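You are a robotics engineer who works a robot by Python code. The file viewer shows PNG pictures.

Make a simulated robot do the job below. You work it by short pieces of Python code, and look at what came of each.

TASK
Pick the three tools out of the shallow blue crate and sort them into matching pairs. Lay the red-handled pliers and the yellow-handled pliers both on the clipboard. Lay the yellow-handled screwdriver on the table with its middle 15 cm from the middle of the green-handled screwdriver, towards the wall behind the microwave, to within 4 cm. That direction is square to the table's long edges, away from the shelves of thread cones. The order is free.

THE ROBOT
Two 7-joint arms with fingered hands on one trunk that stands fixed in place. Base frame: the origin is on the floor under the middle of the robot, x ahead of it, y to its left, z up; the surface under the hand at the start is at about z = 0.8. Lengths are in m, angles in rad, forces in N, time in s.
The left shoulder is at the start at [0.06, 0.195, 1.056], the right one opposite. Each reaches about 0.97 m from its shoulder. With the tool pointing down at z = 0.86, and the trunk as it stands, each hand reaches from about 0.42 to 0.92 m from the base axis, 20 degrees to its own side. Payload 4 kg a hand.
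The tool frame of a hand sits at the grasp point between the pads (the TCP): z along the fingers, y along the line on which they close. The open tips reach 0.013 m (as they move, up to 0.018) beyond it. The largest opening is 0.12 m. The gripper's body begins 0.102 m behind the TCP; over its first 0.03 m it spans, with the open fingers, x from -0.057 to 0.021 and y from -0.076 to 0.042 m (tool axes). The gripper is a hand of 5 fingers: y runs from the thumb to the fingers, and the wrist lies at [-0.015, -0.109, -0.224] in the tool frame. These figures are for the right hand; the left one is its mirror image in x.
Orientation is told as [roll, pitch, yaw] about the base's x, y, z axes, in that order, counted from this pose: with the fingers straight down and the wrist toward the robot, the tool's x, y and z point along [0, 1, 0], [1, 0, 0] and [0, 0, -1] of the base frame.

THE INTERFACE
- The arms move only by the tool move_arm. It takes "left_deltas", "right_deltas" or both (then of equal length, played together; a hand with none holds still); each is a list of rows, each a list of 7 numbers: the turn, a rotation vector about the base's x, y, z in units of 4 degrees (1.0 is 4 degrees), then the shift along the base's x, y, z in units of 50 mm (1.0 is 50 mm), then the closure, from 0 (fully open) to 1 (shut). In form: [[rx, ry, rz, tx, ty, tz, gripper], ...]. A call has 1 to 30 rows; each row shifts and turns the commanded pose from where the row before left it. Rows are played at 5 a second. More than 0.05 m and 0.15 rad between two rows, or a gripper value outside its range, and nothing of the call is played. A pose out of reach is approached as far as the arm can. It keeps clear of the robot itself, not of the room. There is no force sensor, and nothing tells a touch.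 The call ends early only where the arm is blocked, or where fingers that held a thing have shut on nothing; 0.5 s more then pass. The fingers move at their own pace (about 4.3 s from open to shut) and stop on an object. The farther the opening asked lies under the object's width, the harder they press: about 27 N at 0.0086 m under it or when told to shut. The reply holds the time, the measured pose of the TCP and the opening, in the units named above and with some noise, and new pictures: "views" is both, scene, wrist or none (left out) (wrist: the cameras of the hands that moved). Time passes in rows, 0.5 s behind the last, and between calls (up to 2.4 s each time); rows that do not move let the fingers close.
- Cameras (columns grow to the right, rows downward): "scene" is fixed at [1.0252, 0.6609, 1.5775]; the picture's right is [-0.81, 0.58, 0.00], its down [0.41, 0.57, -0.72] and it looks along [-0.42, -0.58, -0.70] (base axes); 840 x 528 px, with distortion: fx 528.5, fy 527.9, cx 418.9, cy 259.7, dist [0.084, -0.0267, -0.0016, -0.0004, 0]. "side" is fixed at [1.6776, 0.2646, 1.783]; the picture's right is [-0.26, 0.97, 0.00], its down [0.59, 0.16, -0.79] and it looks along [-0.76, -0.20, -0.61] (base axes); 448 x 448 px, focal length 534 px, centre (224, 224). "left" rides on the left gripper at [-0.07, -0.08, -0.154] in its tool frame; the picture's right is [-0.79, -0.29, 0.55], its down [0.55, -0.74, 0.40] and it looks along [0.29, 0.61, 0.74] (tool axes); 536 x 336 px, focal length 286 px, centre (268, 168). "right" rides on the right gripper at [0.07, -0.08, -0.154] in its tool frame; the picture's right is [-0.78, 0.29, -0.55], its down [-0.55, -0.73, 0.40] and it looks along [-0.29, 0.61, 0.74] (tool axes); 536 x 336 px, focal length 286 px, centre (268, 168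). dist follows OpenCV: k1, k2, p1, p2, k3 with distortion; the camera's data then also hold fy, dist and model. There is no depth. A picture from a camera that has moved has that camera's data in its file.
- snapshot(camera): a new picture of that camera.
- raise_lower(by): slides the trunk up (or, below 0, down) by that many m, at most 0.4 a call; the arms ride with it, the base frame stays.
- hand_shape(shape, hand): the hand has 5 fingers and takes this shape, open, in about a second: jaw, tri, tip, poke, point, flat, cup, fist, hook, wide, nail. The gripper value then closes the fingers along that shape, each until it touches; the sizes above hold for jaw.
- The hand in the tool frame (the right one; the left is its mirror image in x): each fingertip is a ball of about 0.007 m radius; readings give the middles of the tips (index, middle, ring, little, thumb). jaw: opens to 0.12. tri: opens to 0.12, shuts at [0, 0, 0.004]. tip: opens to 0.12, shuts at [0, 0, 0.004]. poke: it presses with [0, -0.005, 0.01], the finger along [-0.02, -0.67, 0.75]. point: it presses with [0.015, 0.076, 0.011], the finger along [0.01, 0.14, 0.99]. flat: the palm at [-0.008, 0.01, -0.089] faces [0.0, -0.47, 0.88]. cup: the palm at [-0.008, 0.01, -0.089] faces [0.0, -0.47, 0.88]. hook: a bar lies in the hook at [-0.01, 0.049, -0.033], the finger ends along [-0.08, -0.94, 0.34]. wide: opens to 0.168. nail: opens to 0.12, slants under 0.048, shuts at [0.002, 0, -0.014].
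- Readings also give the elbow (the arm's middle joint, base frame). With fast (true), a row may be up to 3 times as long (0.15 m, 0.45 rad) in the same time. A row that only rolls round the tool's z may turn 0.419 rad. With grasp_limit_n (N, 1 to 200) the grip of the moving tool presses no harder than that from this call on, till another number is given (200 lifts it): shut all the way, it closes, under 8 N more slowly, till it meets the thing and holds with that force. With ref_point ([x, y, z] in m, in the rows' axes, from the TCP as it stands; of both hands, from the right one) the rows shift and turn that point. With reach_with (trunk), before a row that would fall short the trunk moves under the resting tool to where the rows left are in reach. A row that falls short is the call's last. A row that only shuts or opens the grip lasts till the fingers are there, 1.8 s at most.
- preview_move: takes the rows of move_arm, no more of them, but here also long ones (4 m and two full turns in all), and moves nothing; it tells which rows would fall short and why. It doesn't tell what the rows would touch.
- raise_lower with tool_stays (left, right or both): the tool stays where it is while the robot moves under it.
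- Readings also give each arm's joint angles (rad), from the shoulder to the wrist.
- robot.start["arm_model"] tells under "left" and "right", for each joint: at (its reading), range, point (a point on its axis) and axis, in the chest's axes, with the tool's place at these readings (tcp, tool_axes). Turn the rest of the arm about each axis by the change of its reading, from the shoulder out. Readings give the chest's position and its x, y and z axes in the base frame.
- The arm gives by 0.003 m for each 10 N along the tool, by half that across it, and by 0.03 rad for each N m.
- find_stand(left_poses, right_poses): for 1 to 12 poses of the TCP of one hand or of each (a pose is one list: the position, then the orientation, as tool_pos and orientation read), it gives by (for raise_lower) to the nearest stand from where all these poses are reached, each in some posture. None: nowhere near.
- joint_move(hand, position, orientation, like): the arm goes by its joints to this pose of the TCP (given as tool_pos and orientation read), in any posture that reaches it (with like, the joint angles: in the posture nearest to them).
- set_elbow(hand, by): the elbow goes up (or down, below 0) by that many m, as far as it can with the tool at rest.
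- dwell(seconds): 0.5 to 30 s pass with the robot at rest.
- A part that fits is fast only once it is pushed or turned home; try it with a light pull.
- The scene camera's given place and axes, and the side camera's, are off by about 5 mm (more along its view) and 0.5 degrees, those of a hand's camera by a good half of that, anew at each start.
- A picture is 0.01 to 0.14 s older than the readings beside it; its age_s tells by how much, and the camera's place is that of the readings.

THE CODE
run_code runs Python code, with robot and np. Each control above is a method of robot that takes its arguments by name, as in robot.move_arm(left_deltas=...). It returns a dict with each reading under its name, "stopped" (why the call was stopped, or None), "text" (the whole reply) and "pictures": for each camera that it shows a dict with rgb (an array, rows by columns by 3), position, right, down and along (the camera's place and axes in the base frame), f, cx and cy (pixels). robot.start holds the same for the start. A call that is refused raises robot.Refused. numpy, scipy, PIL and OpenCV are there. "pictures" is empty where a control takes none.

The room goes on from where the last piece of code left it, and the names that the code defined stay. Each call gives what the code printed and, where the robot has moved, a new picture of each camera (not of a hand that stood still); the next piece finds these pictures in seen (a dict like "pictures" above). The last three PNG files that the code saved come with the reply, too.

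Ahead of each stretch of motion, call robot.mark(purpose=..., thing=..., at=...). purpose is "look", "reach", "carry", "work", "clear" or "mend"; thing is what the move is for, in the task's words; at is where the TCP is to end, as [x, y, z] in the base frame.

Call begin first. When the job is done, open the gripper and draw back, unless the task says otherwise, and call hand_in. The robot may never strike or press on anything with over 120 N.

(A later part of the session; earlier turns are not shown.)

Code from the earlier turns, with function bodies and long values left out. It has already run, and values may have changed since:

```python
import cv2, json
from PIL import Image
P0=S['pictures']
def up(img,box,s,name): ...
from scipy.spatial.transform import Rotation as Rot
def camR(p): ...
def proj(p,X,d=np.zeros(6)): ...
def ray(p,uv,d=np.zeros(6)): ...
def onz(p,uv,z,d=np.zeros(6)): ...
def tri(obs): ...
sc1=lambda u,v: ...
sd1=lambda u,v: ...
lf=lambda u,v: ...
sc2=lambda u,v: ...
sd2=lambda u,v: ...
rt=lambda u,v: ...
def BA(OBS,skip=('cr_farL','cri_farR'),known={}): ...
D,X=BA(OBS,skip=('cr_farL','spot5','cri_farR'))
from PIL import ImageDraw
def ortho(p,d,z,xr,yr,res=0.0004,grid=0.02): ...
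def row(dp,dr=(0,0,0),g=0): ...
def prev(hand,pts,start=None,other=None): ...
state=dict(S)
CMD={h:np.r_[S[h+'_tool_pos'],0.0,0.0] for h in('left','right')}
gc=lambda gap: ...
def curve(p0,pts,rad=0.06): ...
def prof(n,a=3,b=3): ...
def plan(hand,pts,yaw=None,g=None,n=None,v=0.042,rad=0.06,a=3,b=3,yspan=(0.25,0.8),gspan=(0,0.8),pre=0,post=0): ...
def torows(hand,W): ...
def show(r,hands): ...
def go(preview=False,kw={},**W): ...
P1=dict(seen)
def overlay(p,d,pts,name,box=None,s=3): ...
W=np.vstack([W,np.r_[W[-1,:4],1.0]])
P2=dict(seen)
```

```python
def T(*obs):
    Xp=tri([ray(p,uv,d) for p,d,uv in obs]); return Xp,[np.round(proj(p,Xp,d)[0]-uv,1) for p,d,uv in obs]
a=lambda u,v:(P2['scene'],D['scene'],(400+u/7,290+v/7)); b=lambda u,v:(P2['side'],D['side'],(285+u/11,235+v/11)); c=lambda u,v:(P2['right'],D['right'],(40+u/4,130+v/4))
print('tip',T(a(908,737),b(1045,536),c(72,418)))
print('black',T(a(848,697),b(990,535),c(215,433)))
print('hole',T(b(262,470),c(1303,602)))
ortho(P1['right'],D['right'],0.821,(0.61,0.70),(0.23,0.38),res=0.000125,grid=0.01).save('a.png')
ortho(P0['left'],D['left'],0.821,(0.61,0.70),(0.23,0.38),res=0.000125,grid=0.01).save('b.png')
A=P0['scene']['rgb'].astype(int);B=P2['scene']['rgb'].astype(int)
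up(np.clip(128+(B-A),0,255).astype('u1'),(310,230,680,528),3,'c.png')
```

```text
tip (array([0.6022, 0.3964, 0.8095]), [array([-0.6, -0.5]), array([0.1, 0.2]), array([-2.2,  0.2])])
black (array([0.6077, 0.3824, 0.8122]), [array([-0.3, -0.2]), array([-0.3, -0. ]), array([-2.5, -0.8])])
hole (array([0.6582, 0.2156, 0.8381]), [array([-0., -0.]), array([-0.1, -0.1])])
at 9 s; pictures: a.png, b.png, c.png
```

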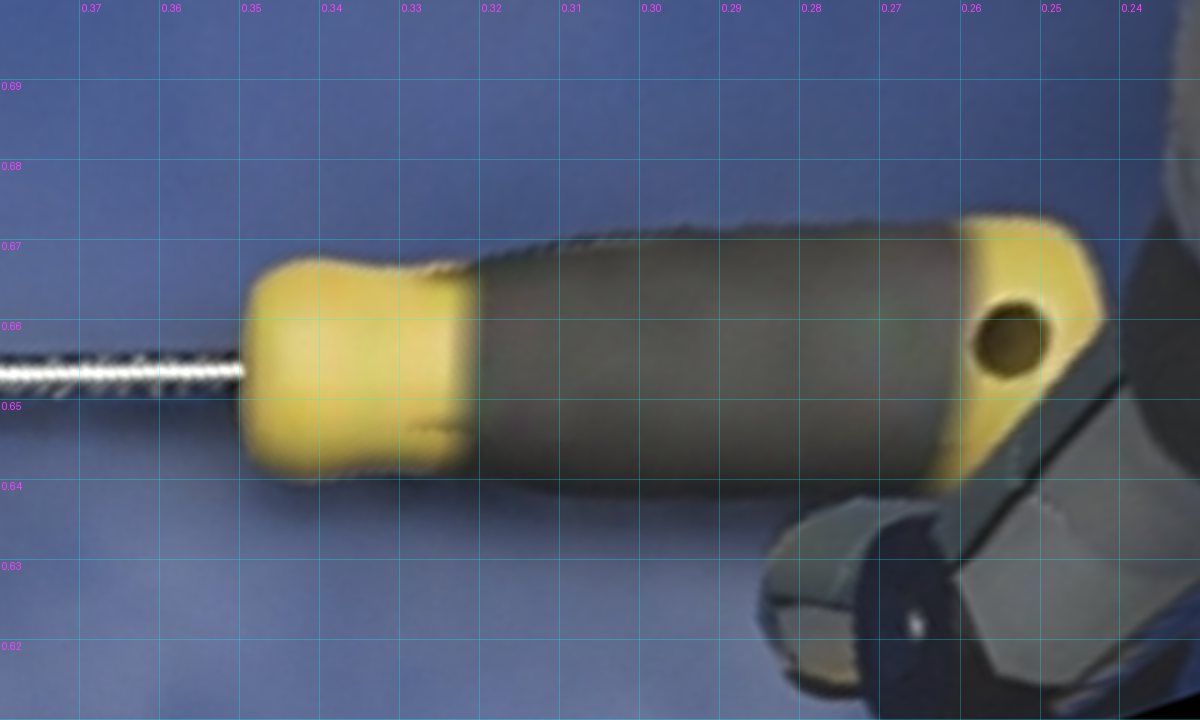

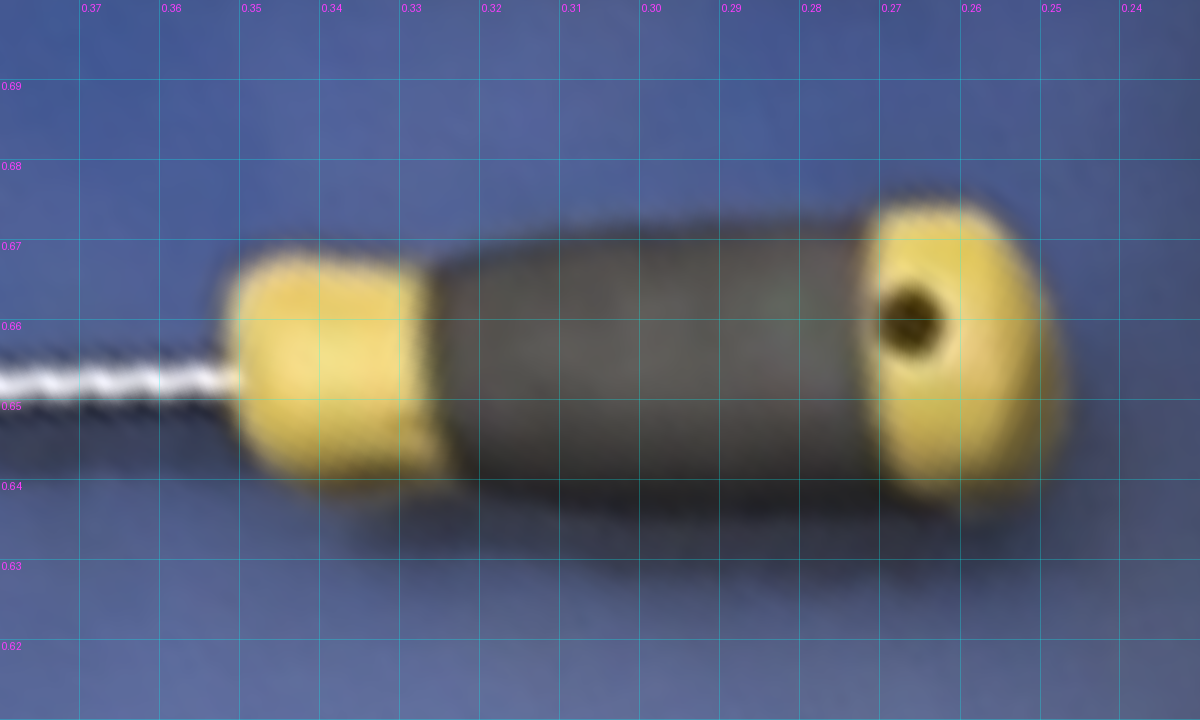

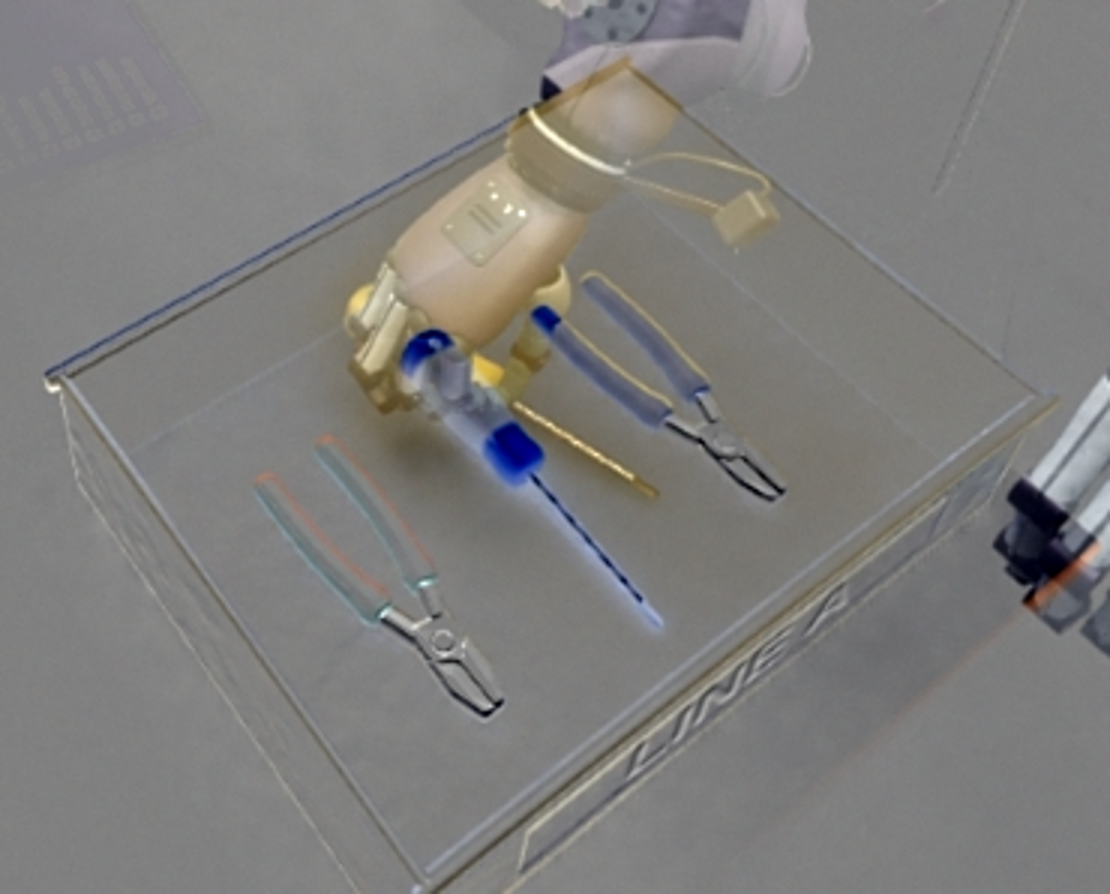

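```python
r=robot.snapshot(camera='right'); print(r['text']); print(r.keys())
P3=dict(r['pictures'])
print({k:v for k,v in P3['right'].items() if k!='rgb'})
print({k:v for k,v in P2['right'].items() if k!='rgb'})
ortho(P3['right'],D['right'],0.818,(0.56,0.72),(0.18,0.42),res=0.0002,grid=0.01).save('a.png')
ortho(P2['side'],D['side'],0.821,(0.56,0.72),(0.18,0.42),res=0.0002,grid=0.01).save('b.png')
B=P1['scene']['rgb'].astype(int)
up(np.clip(128+(B-A),0,255).astype('u1'),(310,230,680,528),3,'c.png')
```

```text
taken
dict_keys(['stopped', 'text', 'taken', 'pictures'])
{'position': array([0.5725, 0.3733, 0.9816]), 'right': array([ 0.2957, -0.7854,  0.5438]), 'down': array([-0.7331, -0.5516, -0.398 ]), 'along': array([ 0.6126, -0.2809, -0.7387]), 'f': 286.0, 'cx': 268.0, 'cy': 168.0, 'age_s': 0.119}
{'position': array([0.5725, 0.3733, 0.9816]), 'right': array([ 0.2957, -0.7854,  0.5438]), 'down': array([-0.7331, -0.5516, -0.398 ]), 'along': array([ 0.6126, -0.2809, -0.7387]), 'f': 286.0, 'cx': 268.0, 'cy': 168.0, 'age_s': 0.119}
at 9 s; pictures: a.png, b.png, c.png
```

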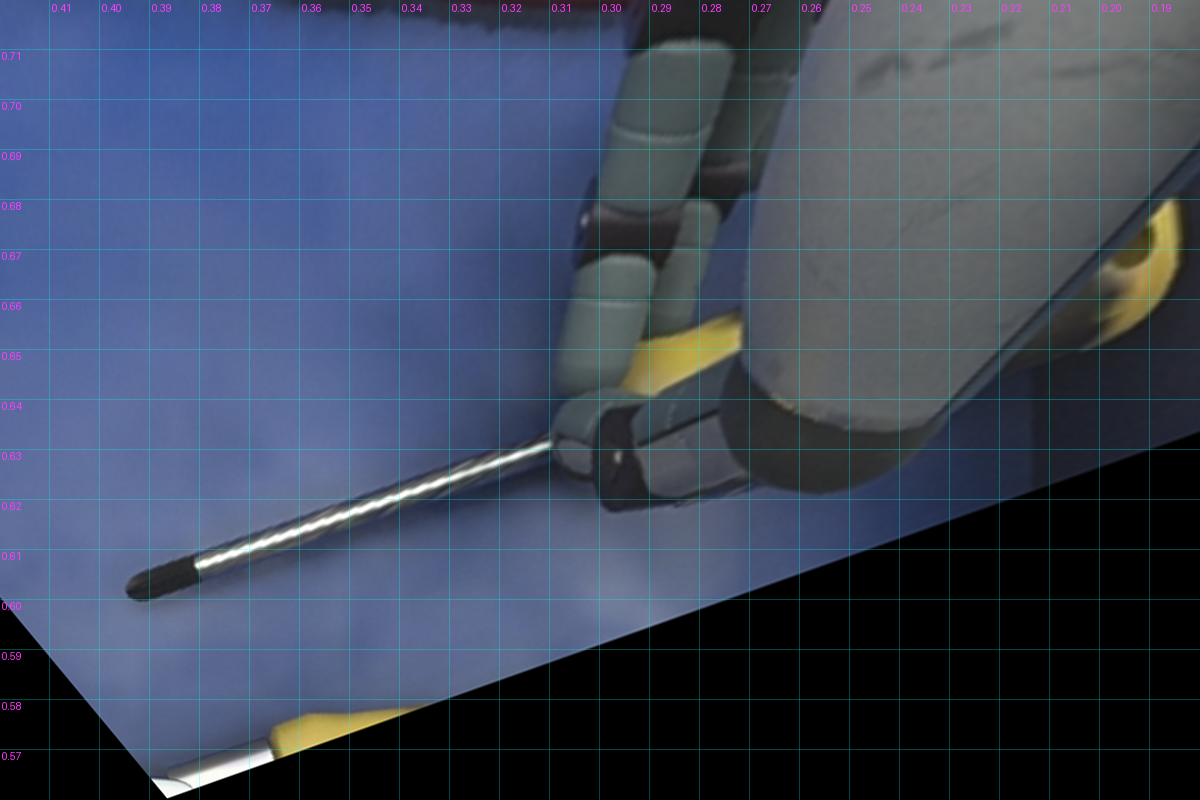

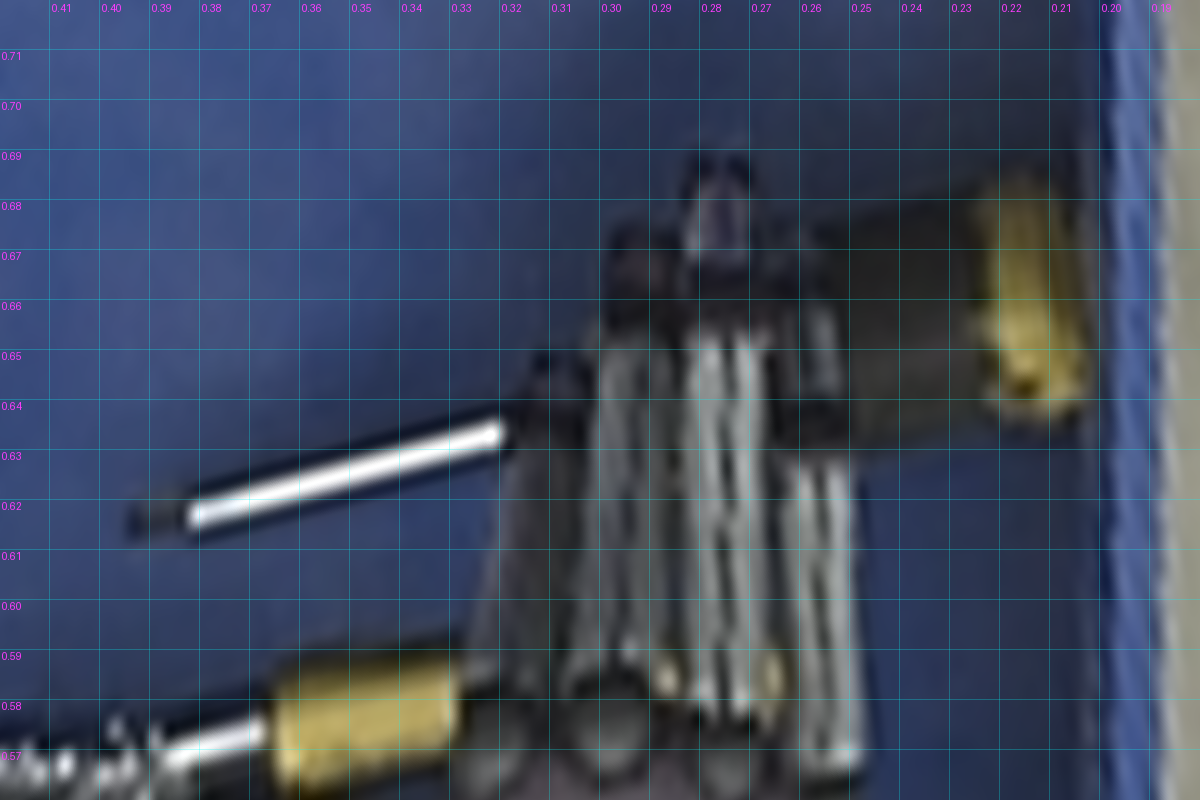

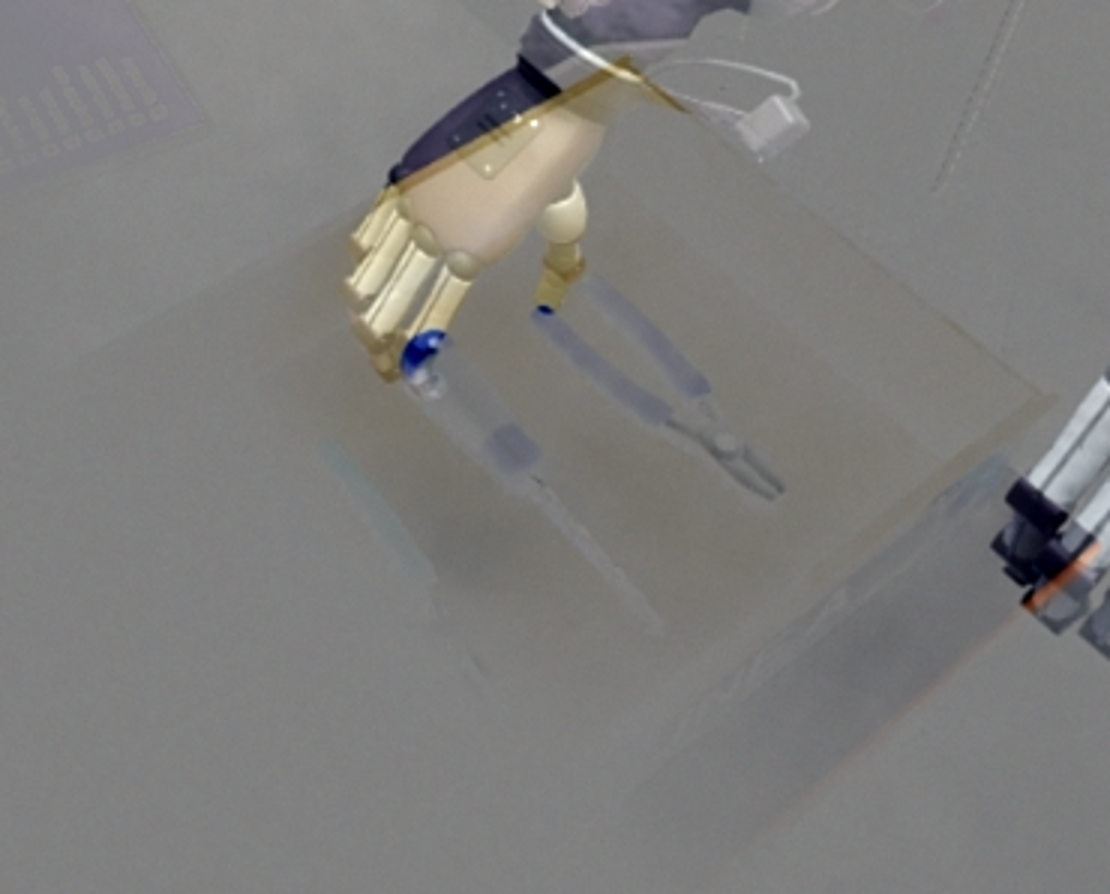

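```python
robot.mark(purpose='mend',thing='yellow-handled screwdriver',at=[0.643,0.268,0.821])
W0=np.r_[CMD['right'][:4],gc(0.066)][None]
keep=CMD['right'].copy(); CMD['right']=W0[0].copy()
W=plan('right',[(0.643,0.2665,0.821)],yaw=0.312,n=6,a=2,b=2,yspan=(0,1))
CMD['right']=keep
W=np.vstack([W0,W])
if go(preview=True,right=W): r=go(right=W)
```

```text
7 rows: every row is in reach
t 13.0 stopped None
right [0.6418, 0.2654, 0.8215] [0.004, 0.006, 0.307] gap 0.067 cmd [0.643  0.2665 0.821  0.312  0.45  ]
  tips [[0.005, 0.04, 0.0044], [-0.0109, 0.0408, 0.0047], [-0.0273, 0.0417, 0.0006], [-0.0427, 0.0432, -0.0151], [0.0002, -0.0411, 0.0044]]
  q [-0.862, 1.218, -0.223, 1.358, -0.963, 0.365, 1.279] elbow [0.2888, 0.0153, 1.2264]
at 13 s; pictures: scene, right, side
```

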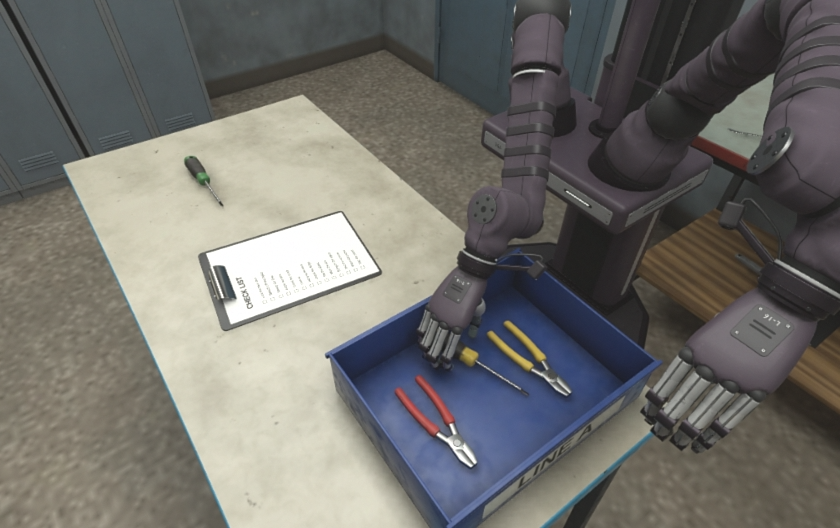

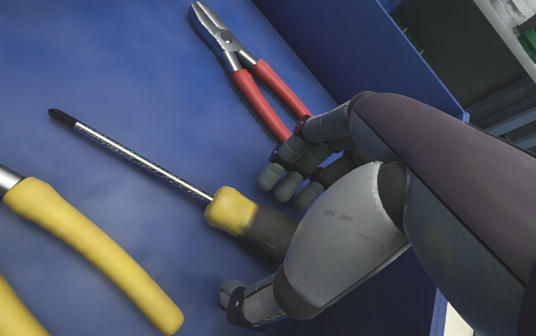

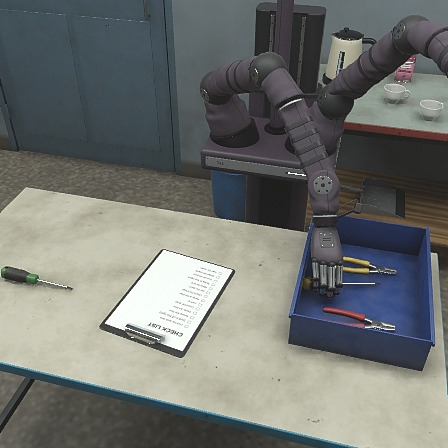

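```python
P4=dict(seen)
R0=np.array([[0,1,0],[1,0,0],[0,0,-1.]]).T
def toolR(h): return Rot.from_euler('xyz',state[h+'_orientation']).as_matrix()@R0
def tips(h): return np.array(state[h+'_tool_pos'])+np.array(state[h+'_fingertips'])@toolR(h).T
def omap(p,d,z,xr,yr,name,h=None,res=0.0002,extra=[]):
    im=ortho(p,d,z,xr,yr,res=res,grid=0.01 if res<0.0003 else 0.02); dr=ImageDraw.Draw(im)
    pts=[(t,0.007) for t in tips(h)]+[(state[h+'_tool_pos'],0.001)] if h else []
    for t,rr in pts+[(e,0.001) for e in extra]:
        u,v=(yr[1]-t[1])/res,(xr[1]-t[0])/res; q=rr/res; dr.ellipse([u-q,v-q,u+q,v+q],outline=(0,255,0))
    im.save(name)
print(tips('right'))
omap(P4['right'],D['right'],0.8175,(0.56,0.72),(0.18,0.42),'a.png','right')
```

```text
[[0.6784 0.2823 0.8169]
 [0.684  0.2673 0.8165]
 [0.6898 0.252  0.8205]
 [0.696  0.2377 0.8362]
 [0.6025 0.2532 0.8173]]
at 13 s; pictures: a.png
```

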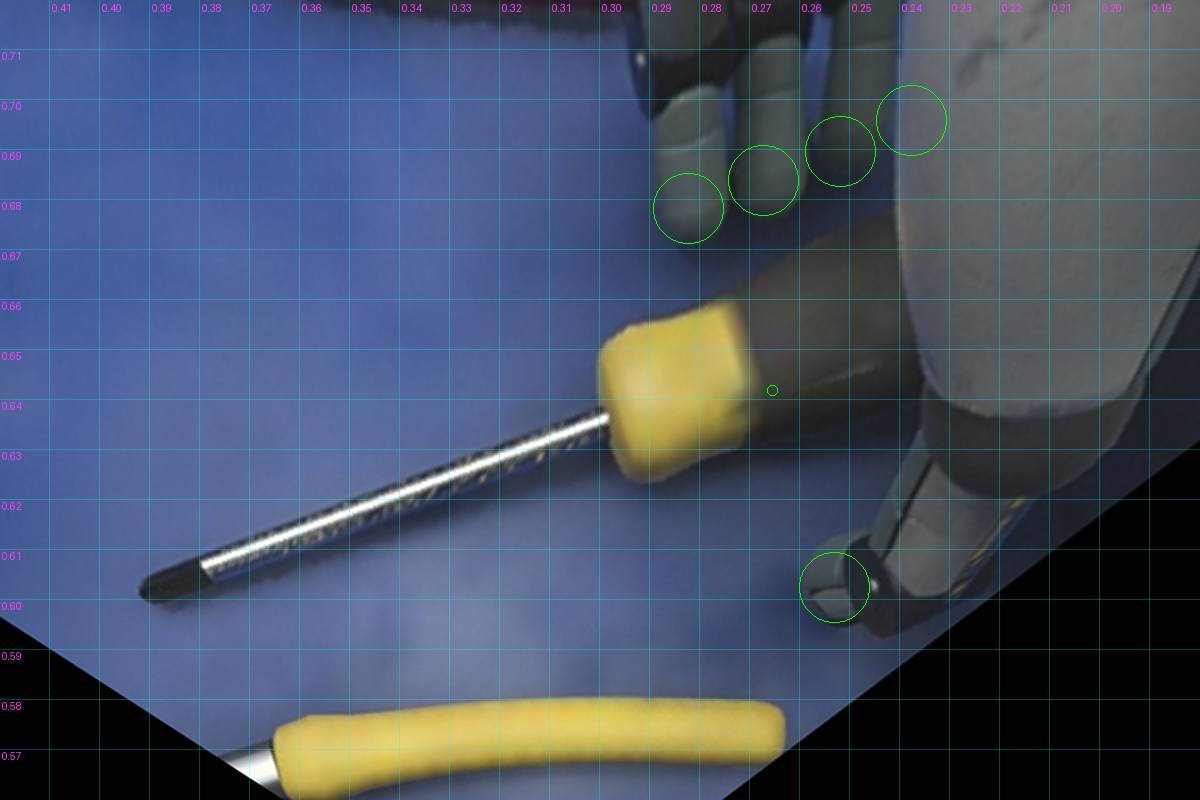

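```python
W=plan('right',[CMD['right'][:3]+[0.0045,0.002,0]],g=gc(0.055),n=2,a=1,b=1,gspan=(0,1))
W=np.vstack([W,np.r_[W[-1,:4],1.0]])
r=go(right=W,kw=dict(grasp_limit_n=6))
print(r['text'])
```

```text
t 15.9 stopped None
right [0.6472, 0.2676, 0.8234] [0.003, 0.003, 0.311] gap 0.0256 cmd [0.6475 0.2685 0.821  0.312  1.    ]
  tips [[0.0058, 0.0171, 0.0042], [-0.0109, 0.0196, 0.0044], [-0.0273, 0.0196, 0.0001], [-0.0424, 0.017, -0.0149], [0.0003, -0.0216, 0.0033]]
  q [-0.843, 1.227, -0.201, 1.326, -0.96, 0.386, 1.257] elbow [0.2932, 0.0145, 1.2188]
time: 15.9
left_tool_pos: [0.5978, 0.581, 1.0503]
left_orientation: [-0.002, 0.002, 0.001]
left_finger_gap: 0.0802
left_shape: jaw
left_fingertips: [[-0.0056, 0.0468, 0.0052], [0.011, 0.0472, 0.0051], [0.027, 0.0483, 0.0004], [0.0414, 0.0496, -0.0152], [-0.0004, -0.0481, 0.0041]]
left_joint angles: [0.471, 0.374, -0.023, 1.206, 0.066, 0.841, -0.632]
left_elbow: [0.2067, 0.373, 1.3257]
right_tool_pos: [0.6472, 0.2676, 0.8234]
right_orientation: [0.003, 0.003, 0.311]
right_finger_gap: 0.0256
right_shape: jaw
right_fingertips: [[0.0058, 0.0171, 0.0042], [-0.0109, 0.0196, 0.0044], [-0.0273, 0.0196, 0.0001], [-0.0424, 0.017, -0.0149], [0.0003, -0.0216, 0.0033]]
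right_joint angles: [-0.843, 1.227, -0.201, 1.326, -0.96, 0.386, 1.257]
right_elbow: [0.2932, 0.0145, 1.2188]
right joints allow a turn about the tool's z of: [0.873, -1.396]
trunk travel left (down, up): [-0.478, 0.112]
chest position: [0.0021, 0.0022, 1.0555]
chest axes: [[1.0, 0.0, -0.0022], [0.0, 1.0, -0.0021], [0.0022, 0.0021, 1.0]]
at 16 s; pictures: scene, right, side
```

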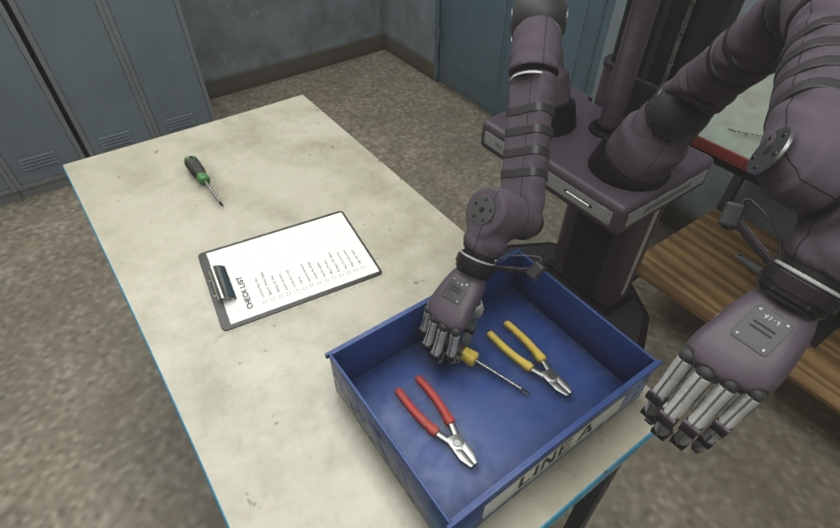

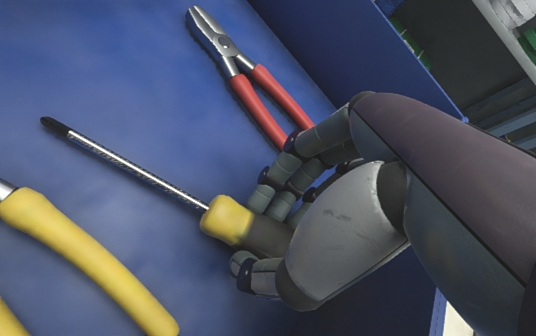

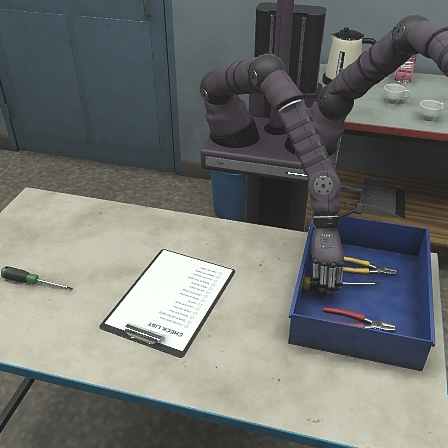

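```python
P5=dict(seen); G5=dict(state)
robot.mark(purpose='carry',thing='yellow-handled screwdriver',at=[0.673,-0.502,0.818])
W=plan('right',[CMD['right'][:3]+[-0.003,0.01,0.04]],n=5,a=2,b=1)
r=go(right=W)
```

```text
t 17.4 stopped None
right [0.6439, 0.2768, 0.8639] [0.005, 0.003, 0.307] gap 0.0236 cmd [0.6445 0.2785 0.861  0.312  1.    ]
  tips [[0.0056, 0.0174, 0.0049], [-0.0109, 0.0196, 0.0044], [-0.0273, 0.0196, 0.0001], [-0.0419, 0.0159, -0.0143], [0.0003, -0.0216, 0.0033]]
  q [-0.836, 1.175, -0.133, 1.297, -0.927, 0.482, 1.185] elbow [0.2894, 0.0047, 1.2356]
at 17 s; pictures: scene, right, side
```

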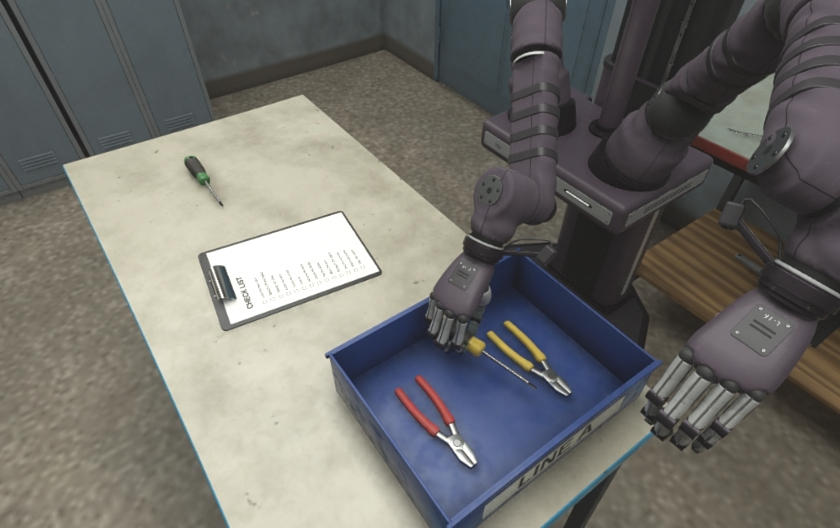

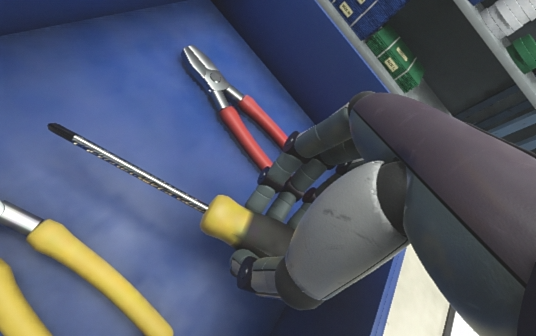

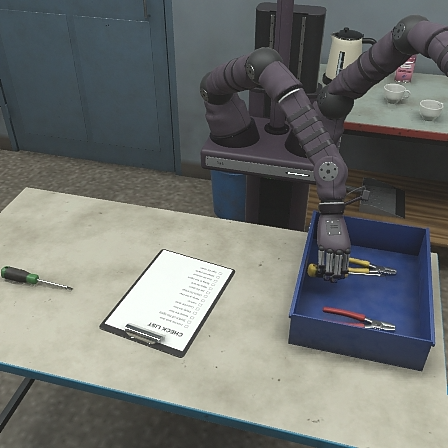

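```python
W=plan('right',[(0.645,0.279,0.975),(0.66,0.02,0.965),(0.674,-0.501,0.89),(0.674,-0.501,0.838)],yaw=0.0,rad=[0.05,0.1,0.045],v=0.04,a=4,b=5,yspan=(0.2,0.85))
if len(W)<=30 and go(preview=True,right=W): r=go(right=W)
```

```text
28 rows: every row is in reach
t 23.8 stopped None
right [0.6723, -0.5014, 0.8423] [0.0, 0.001, 0.001] gap 0.0253 cmd [ 0.674 -0.501  0.838  0.     1.   ]
  tips [[0.0056, 0.0174, 0.0049], [-0.0117, 0.0185, 0.0039], [-0.0273, 0.0196, 0.0001], [-0.0419, 0.0159, -0.0143], [-0.0001, -0.0225, 0.0033]]
  q [0.691, 0.67, 0.37, 1.492, -0.609, 0.333, -0.091] elbow [0.2597, -0.4192, 1.2456]
at 24 s; pictures: scene, right, side
```

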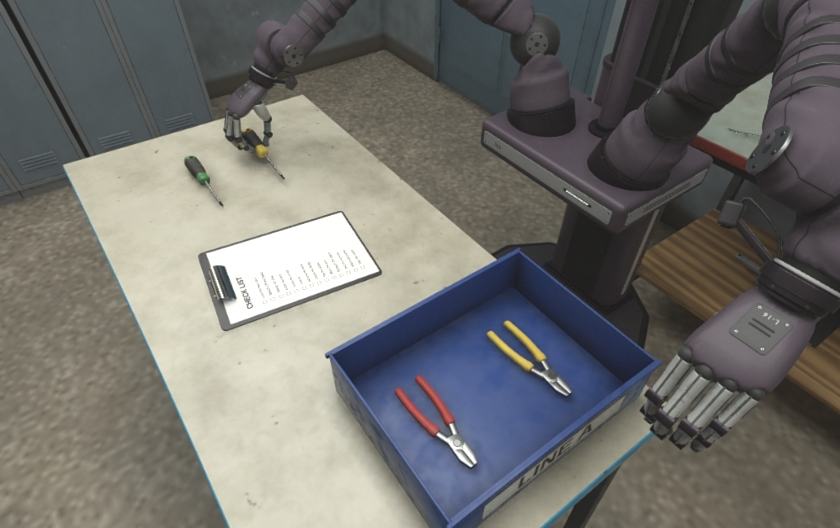

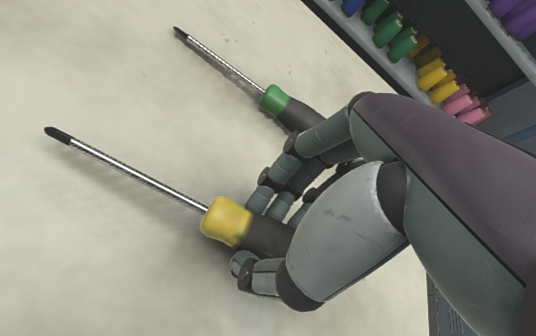

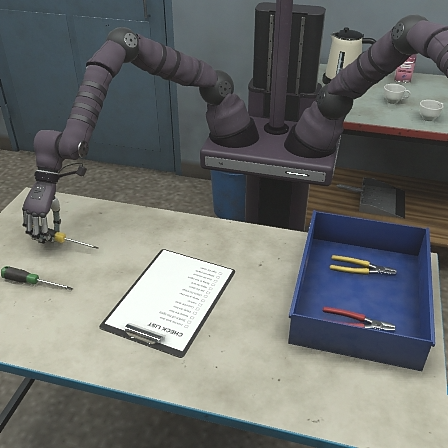

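```python
P6=dict(seen)
O=lambda P,c,u,v:(P[c],D[c],(u,v))
print('ytip',T(O(P6,'scene',284,179),O(P6,'side',99,248),O(P6,'right',44.5,129)))
print('gtip',T(O(P6,'scene',223,206),O(P6,'side',73,289),O(P6,'right',173,27.5)))
print('gneck',T(O(P6,'scene',205.5,181.3),O(P6,'side',37.7,279.8),O(P6,'right',266,92)))
print(P6['right']['position'])
W=plan('right',[(0.675,-0.501,0.816)],n=4,a=1,b=3)
r=go(right=W)
```

```text
ytip (array([ 0.6702, -0.3672,  0.8182]), [array([ 0.2, -0. ]), array([-0.4,  0.2]), array([-1.6, -0.6])])
gtip (array([ 0.8236, -0.3678,  0.806 ]), [array([-0.2,  0.1]), array([-0.1, -0.2]), array([-0.6,  0.2])])
gneck (array([ 0.8234, -0.4698,  0.8137]), [array([-0.2, -0. ]), array([-0.7, -0.3]), array([-2.2, -0.1])])
[ 0.5938 -0.4327  0.9973]
t 25.4 stopped None
right [0.673, -0.5016, 0.8188] [0.0, 0.001, 0.001] gap 0.0246 cmd [ 0.675 -0.501  0.816  0.     1.   ]
  tips [[0.0056, 0.0174, 0.0049], [-0.0103, 0.021, 0.0038], [-0.0273, 0.0196, 0.0001], [-0.0419, 0.0159, -0.0143], [-0.0003, -0.0219, 0.0043]]
  q [0.682, 0.705, 0.34, 1.492, -0.618, 0.29, -0.086] elbow [0.2639, -0.422, 1.2327]
at 25 s; pictures: scene, right, side
```

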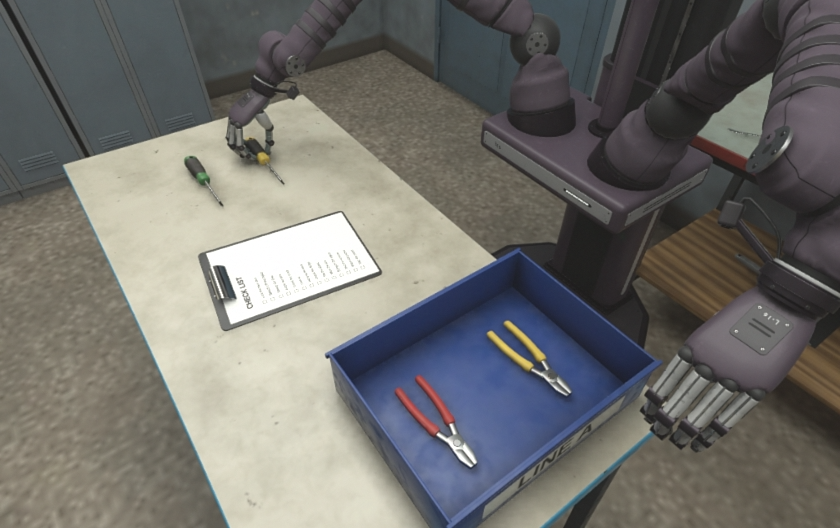

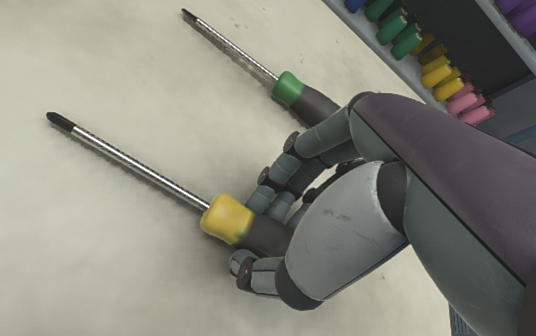

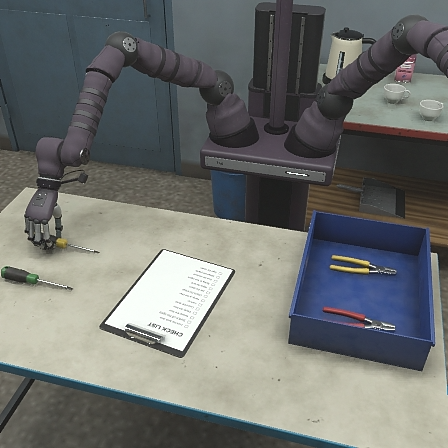

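```python
robot.mark(purpose='clear',thing='yellow-handled screwdriver',at=[0.60,-0.50,1.02])
def release_then(hand,gap,pts,**k):
    W0=np.r_[CMD[hand][:4],gc(gap)][None]
    keep=CMD[hand].copy(); CMD[hand]=W0[0].copy()
    W=plan(hand,pts,**k); CMD[hand]=keep
    return np.vstack([W0,W])
W=release_then('right',0.06,[(0.675,-0.501,0.92),(0.60,-0.50,1.02)],g=0.0,gspan=(0.2,1),rad=0.05)
r=go(right=W)
```

```text
t 29.4 stopped None
right [0.5994, -0.5, 1.0214] [0.0, 0.001, 0.001] gap 0.1157 cmd [ 0.6  -0.5   1.02  0.    0.  ]
  tips [[0.0063, 0.0671, 0.0053], [-0.0113, 0.0667, 0.0046], [-0.0279, 0.0666, 0.0001], [-0.0425, 0.0684, -0.0177], [-0.0005, -0.0673, 0.0006]]
  q [0.815, 0.279, 0.545, 1.585, -0.346, 0.614, -0.25] elbow [0.1616, -0.3848, 1.3376]
at 29 s; pictures: scene, right, side
```

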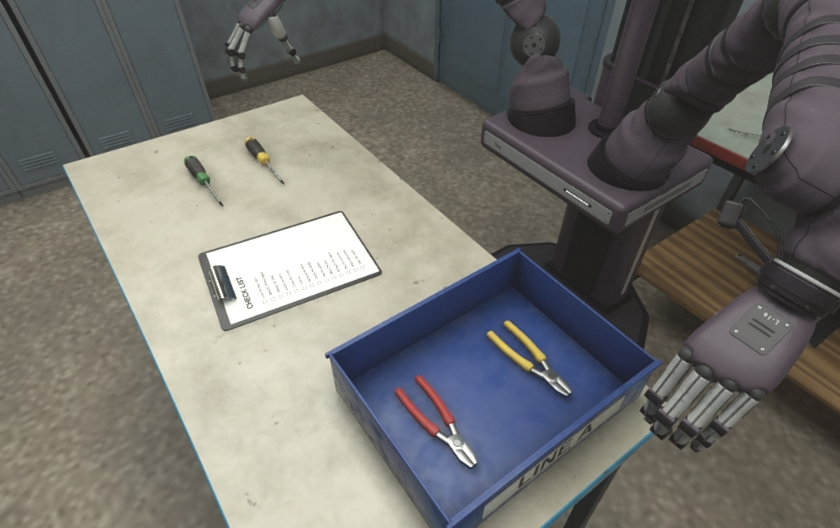

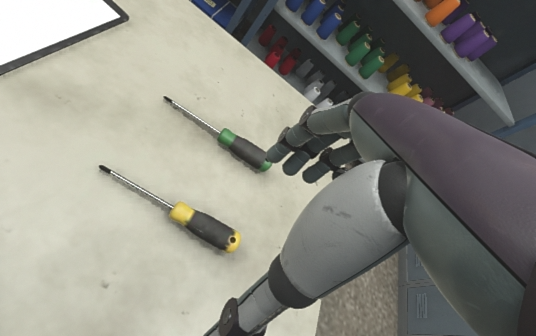

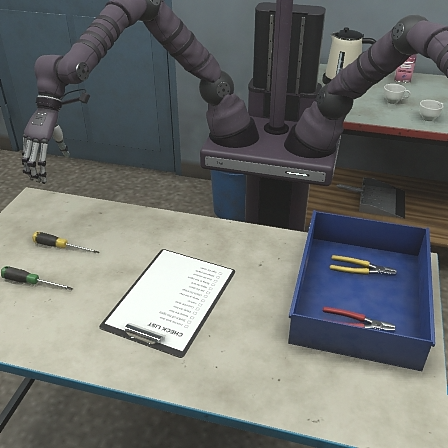

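```python
P7=dict(seen)
omap(P7['right'],D['right'],0.813,(0.62,0.88),(-0.61,-0.33),'a.png',res=0.0003)
omap(P7['scene'],D['scene'],0.812,(0.50,0.80),(0.24,0.46),'b.png',res=0.00025)
omap(P4['right'],D['right'],0.812,(0.50,0.80),(0.24,0.46),'c.png',res=0.00025)
# height of plier handle axis from opposite views
for z in (0.808,0.812,0.816):
    out=[]
    for P,c in ((P7,'scene'),(P7,'side'),(P4,'right'),(P5,'right')):
        xs=np.arange(0.555,0.595,0.0001); uv=proj(P[c],np.c_[xs,np.full(len(xs),0.30),np.full(len(xs),z)],D[c])-0.5
        v=cv2.remap(P[c]['rgb'],uv[None,:,0].astype('f4'),uv[None,:,1].astype('f4'),cv2.INTER_LINEAR)[0].astype(float)
        m=(v[:,0]-v[:,2])>15; out.append((round(xs[m].mean(),4),round(m.sum()*1e-4,4)))
    print(z,out)
```

```text
0.808 [(np.float64(0.5705), np.float64(0.0168)), (np.float64(0.5671), np.float64(0.0204)), (np.float64(0.5759), np.float64(0.014)), (np.float64(0.5763), np.float64(0.0138))]
0.812 [(np.float64(0.5729), np.float64(0.0164)), (np.float64(0.5717), np.float64(0.0205)), (np.float64(0.5752), np.float64(0.0137)), (np.float64(0.5757), np.float64(0.0135))]
0.816 [(np.float64(0.5753), np.float64(0.0164)), (np.float64(0.5763), np.float64(0.0203)), (np.float64(0.5744), np.float64(0.0134)), (np.float64(0.5751), np.float64(0.0131))]
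at 29 s; pictures: a.png, b.png, c.png
```

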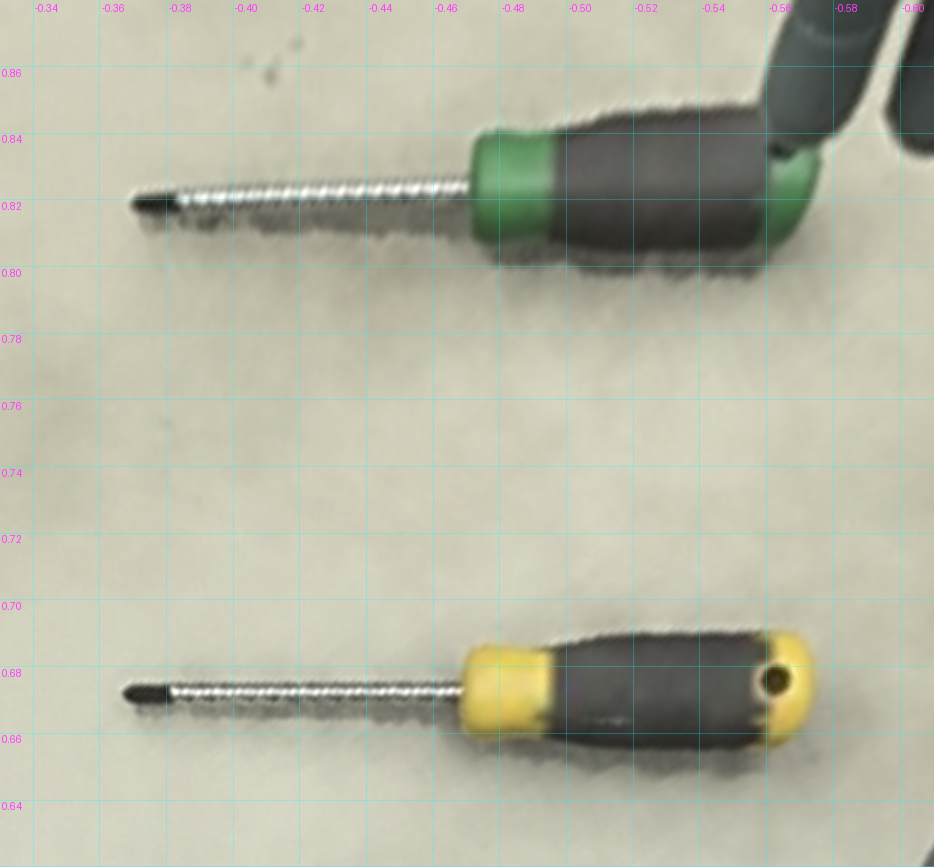

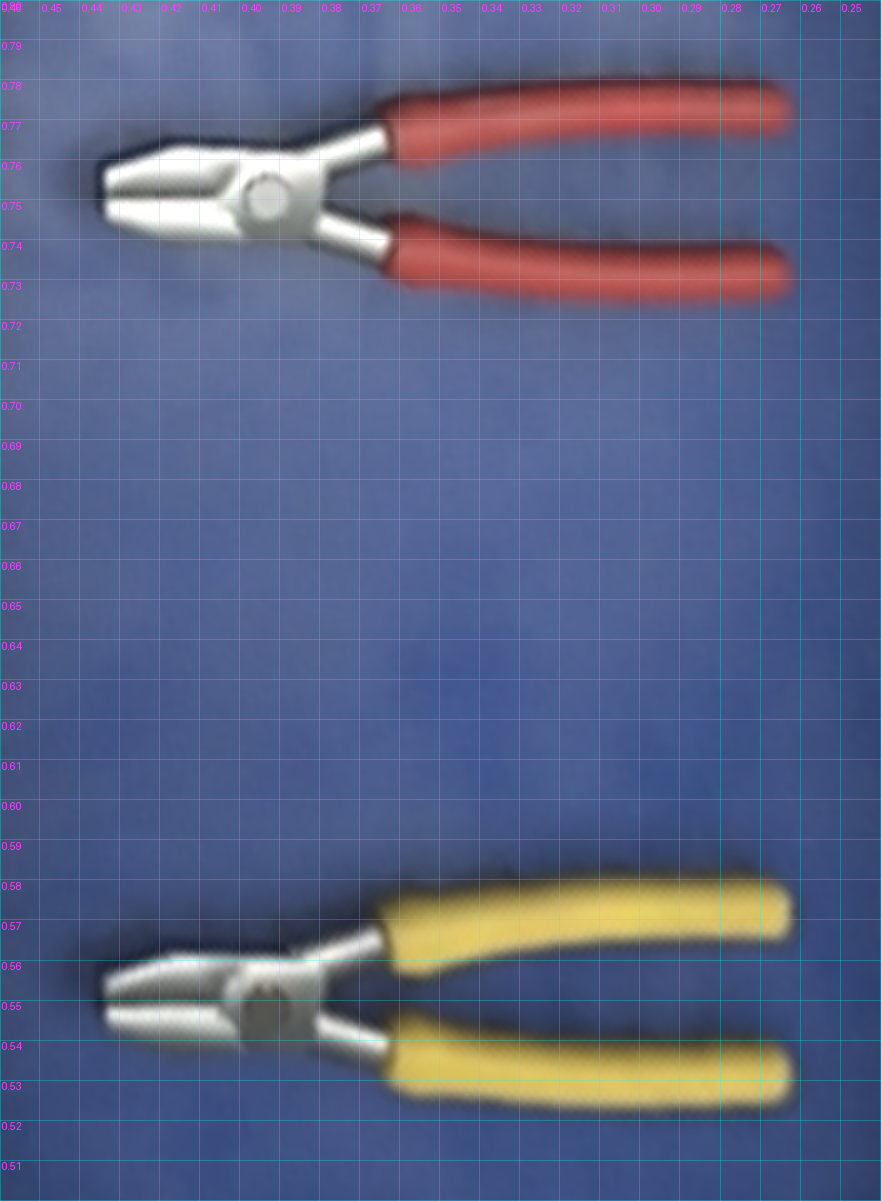

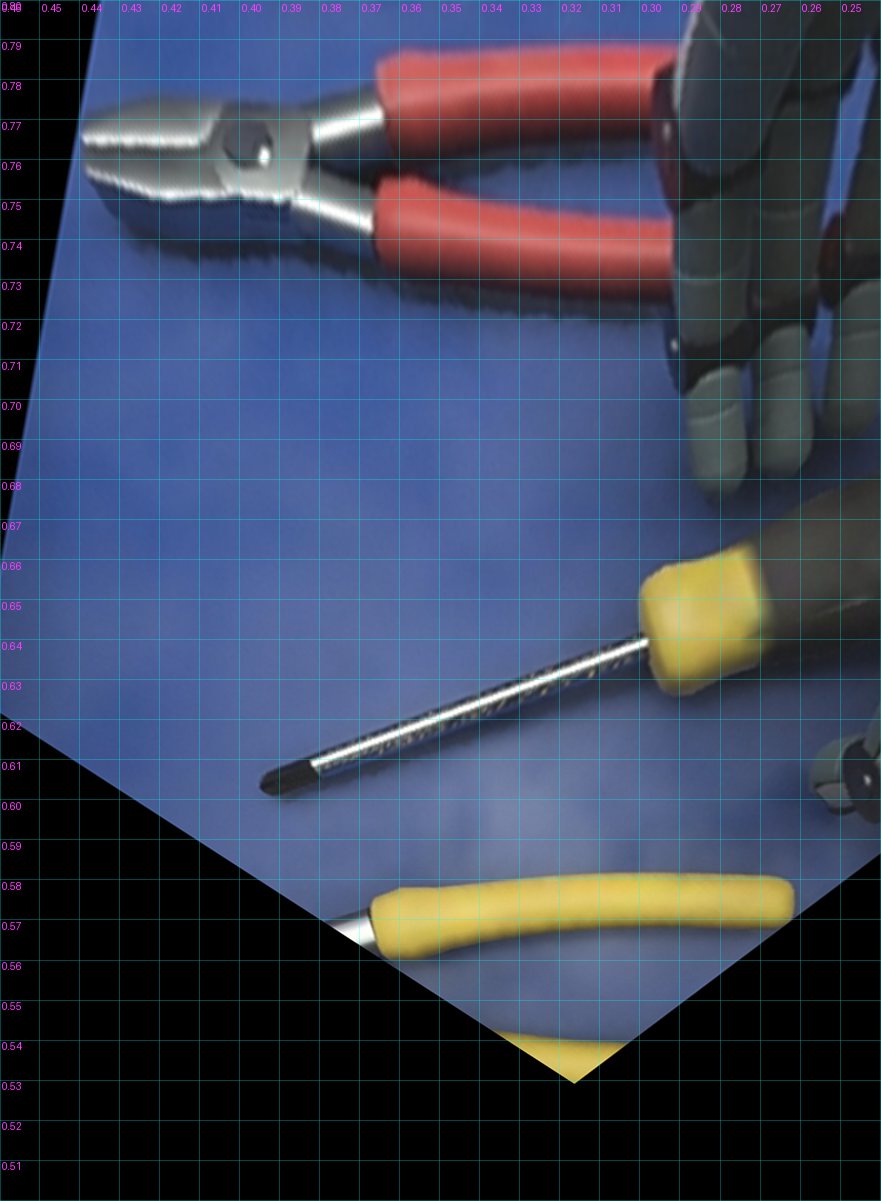

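```python
robot.mark(purpose='reach',thing='red-handled pliers',at=[0.7535,0.345,0.818])
W=plan('left',[(0.7535,0.345,0.985),(0.7535,0.345,0.86)],g=gc(0.076),rad=0.07,b=4)
if go(preview=True,left=W): r=go(left=W)
```

```text
13 rows: every row is in reach
t 32.8 stopped None
left [0.7501, 0.3422, 0.863] [-0.001, 0.002, 0.001] gap 0.0761 cmd [0.7535 0.345  0.86   0.     0.3667]
  tips [[-0.0056, 0.0444, 0.0052], [0.0105, 0.0445, 0.0048], [0.0267, 0.0464, 0.0003], [0.0416, 0.0488, -0.0153], [0.0001, -0.046, 0.0044]]
  q [0.002, 0.773, -0.215, 1.389, -0.211, 0.305, -0.04] elbow [0.3298, 0.2819, 1.2644]
at 33 s; pictures: scene, left, side
```

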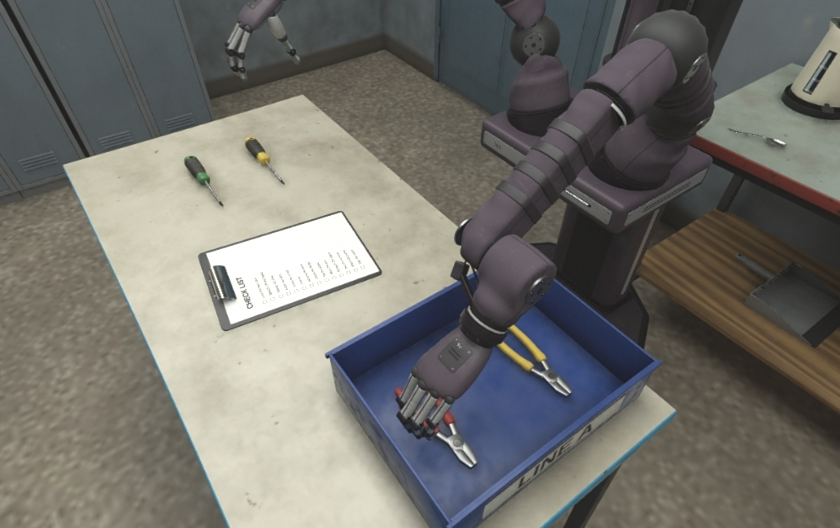

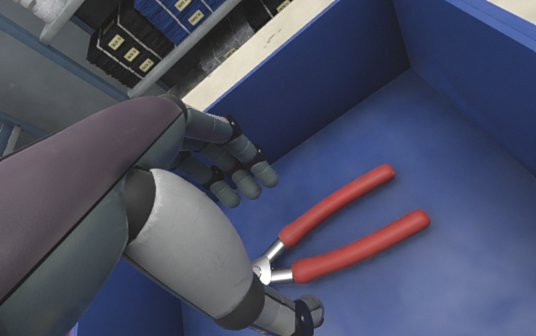

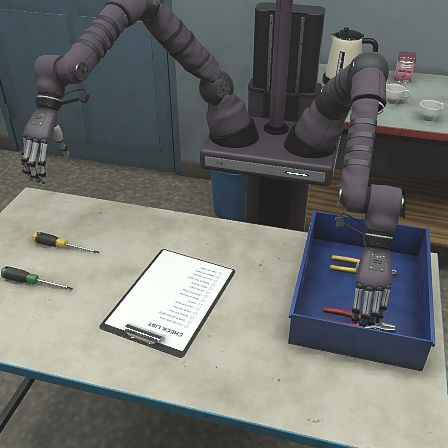

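```python
P8=dict(seen)
omap(P8['left'],D['left'],0.814,(0.68,0.86),(0.19,0.42),'a.png','left',res=0.0002)
def xprof(P,c,z,y,x0,x1,red=True):
    xs=np.arange(x0,x1,0.0001); uv=proj(P[c],np.c_[xs,np.full(len(xs),y),np.full(len(xs),z)],D[c])-0.5
    v=cv2.remap(P[c]['rgb'],uv[None,:,0].astype('f4'),uv[None,:,1].astype('f4'),cv2.INTER_LINEAR)[0].astype(float)
    m=(v[:,0]-v[:,2])>15; return float(round(xs[m].mean(),4)),float(round(m.sum()*1e-4,4))
for z in (0.810,0.814,0.818):
    print(z,[xprof(P,c,z,0.30,0.712,0.752) for P,c in ((P7,'scene'),(P7,'side'),(P8,'left'),(P4,'right'))],[xprof(P,c,z,0.30,0.755,0.795) for P,c in ((P7,'scene'),(P8,'left'))])
print('floor corner',T(O(P8,'left',411,67),O(P7,'scene',352,381)))
print(P8['left']['position'])
```

```text
0.81 [(0.7306, 0.0142), (0.7286, 0.016), (0.733, 0.0138), (0.7385, 0.0184)] [(0.7725, 0.0143), (0.775, 0.0147)]
0.814 [(0.7321, 0.0141), (0.7325, 0.016), (0.7319, 0.0135), (0.7339, 0.018)] [(0.7739, 0.0141), (0.773, 0.0144)]
0.818 [(0.7337, 0.0141), (0.7365, 0.0159), (0.7307, 0.0132), (0.7293, 0.0176)] [(0.7752, 0.014), (0.771, 0.0142)]
floor corner (array([0.8286, 0.212 , 0.8258]), [array([-2.2,  3.6]), array([-1.1, -1.3])])
[0.6699 0.2735 1.0171]
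at 33 s; pictures: a.png
```

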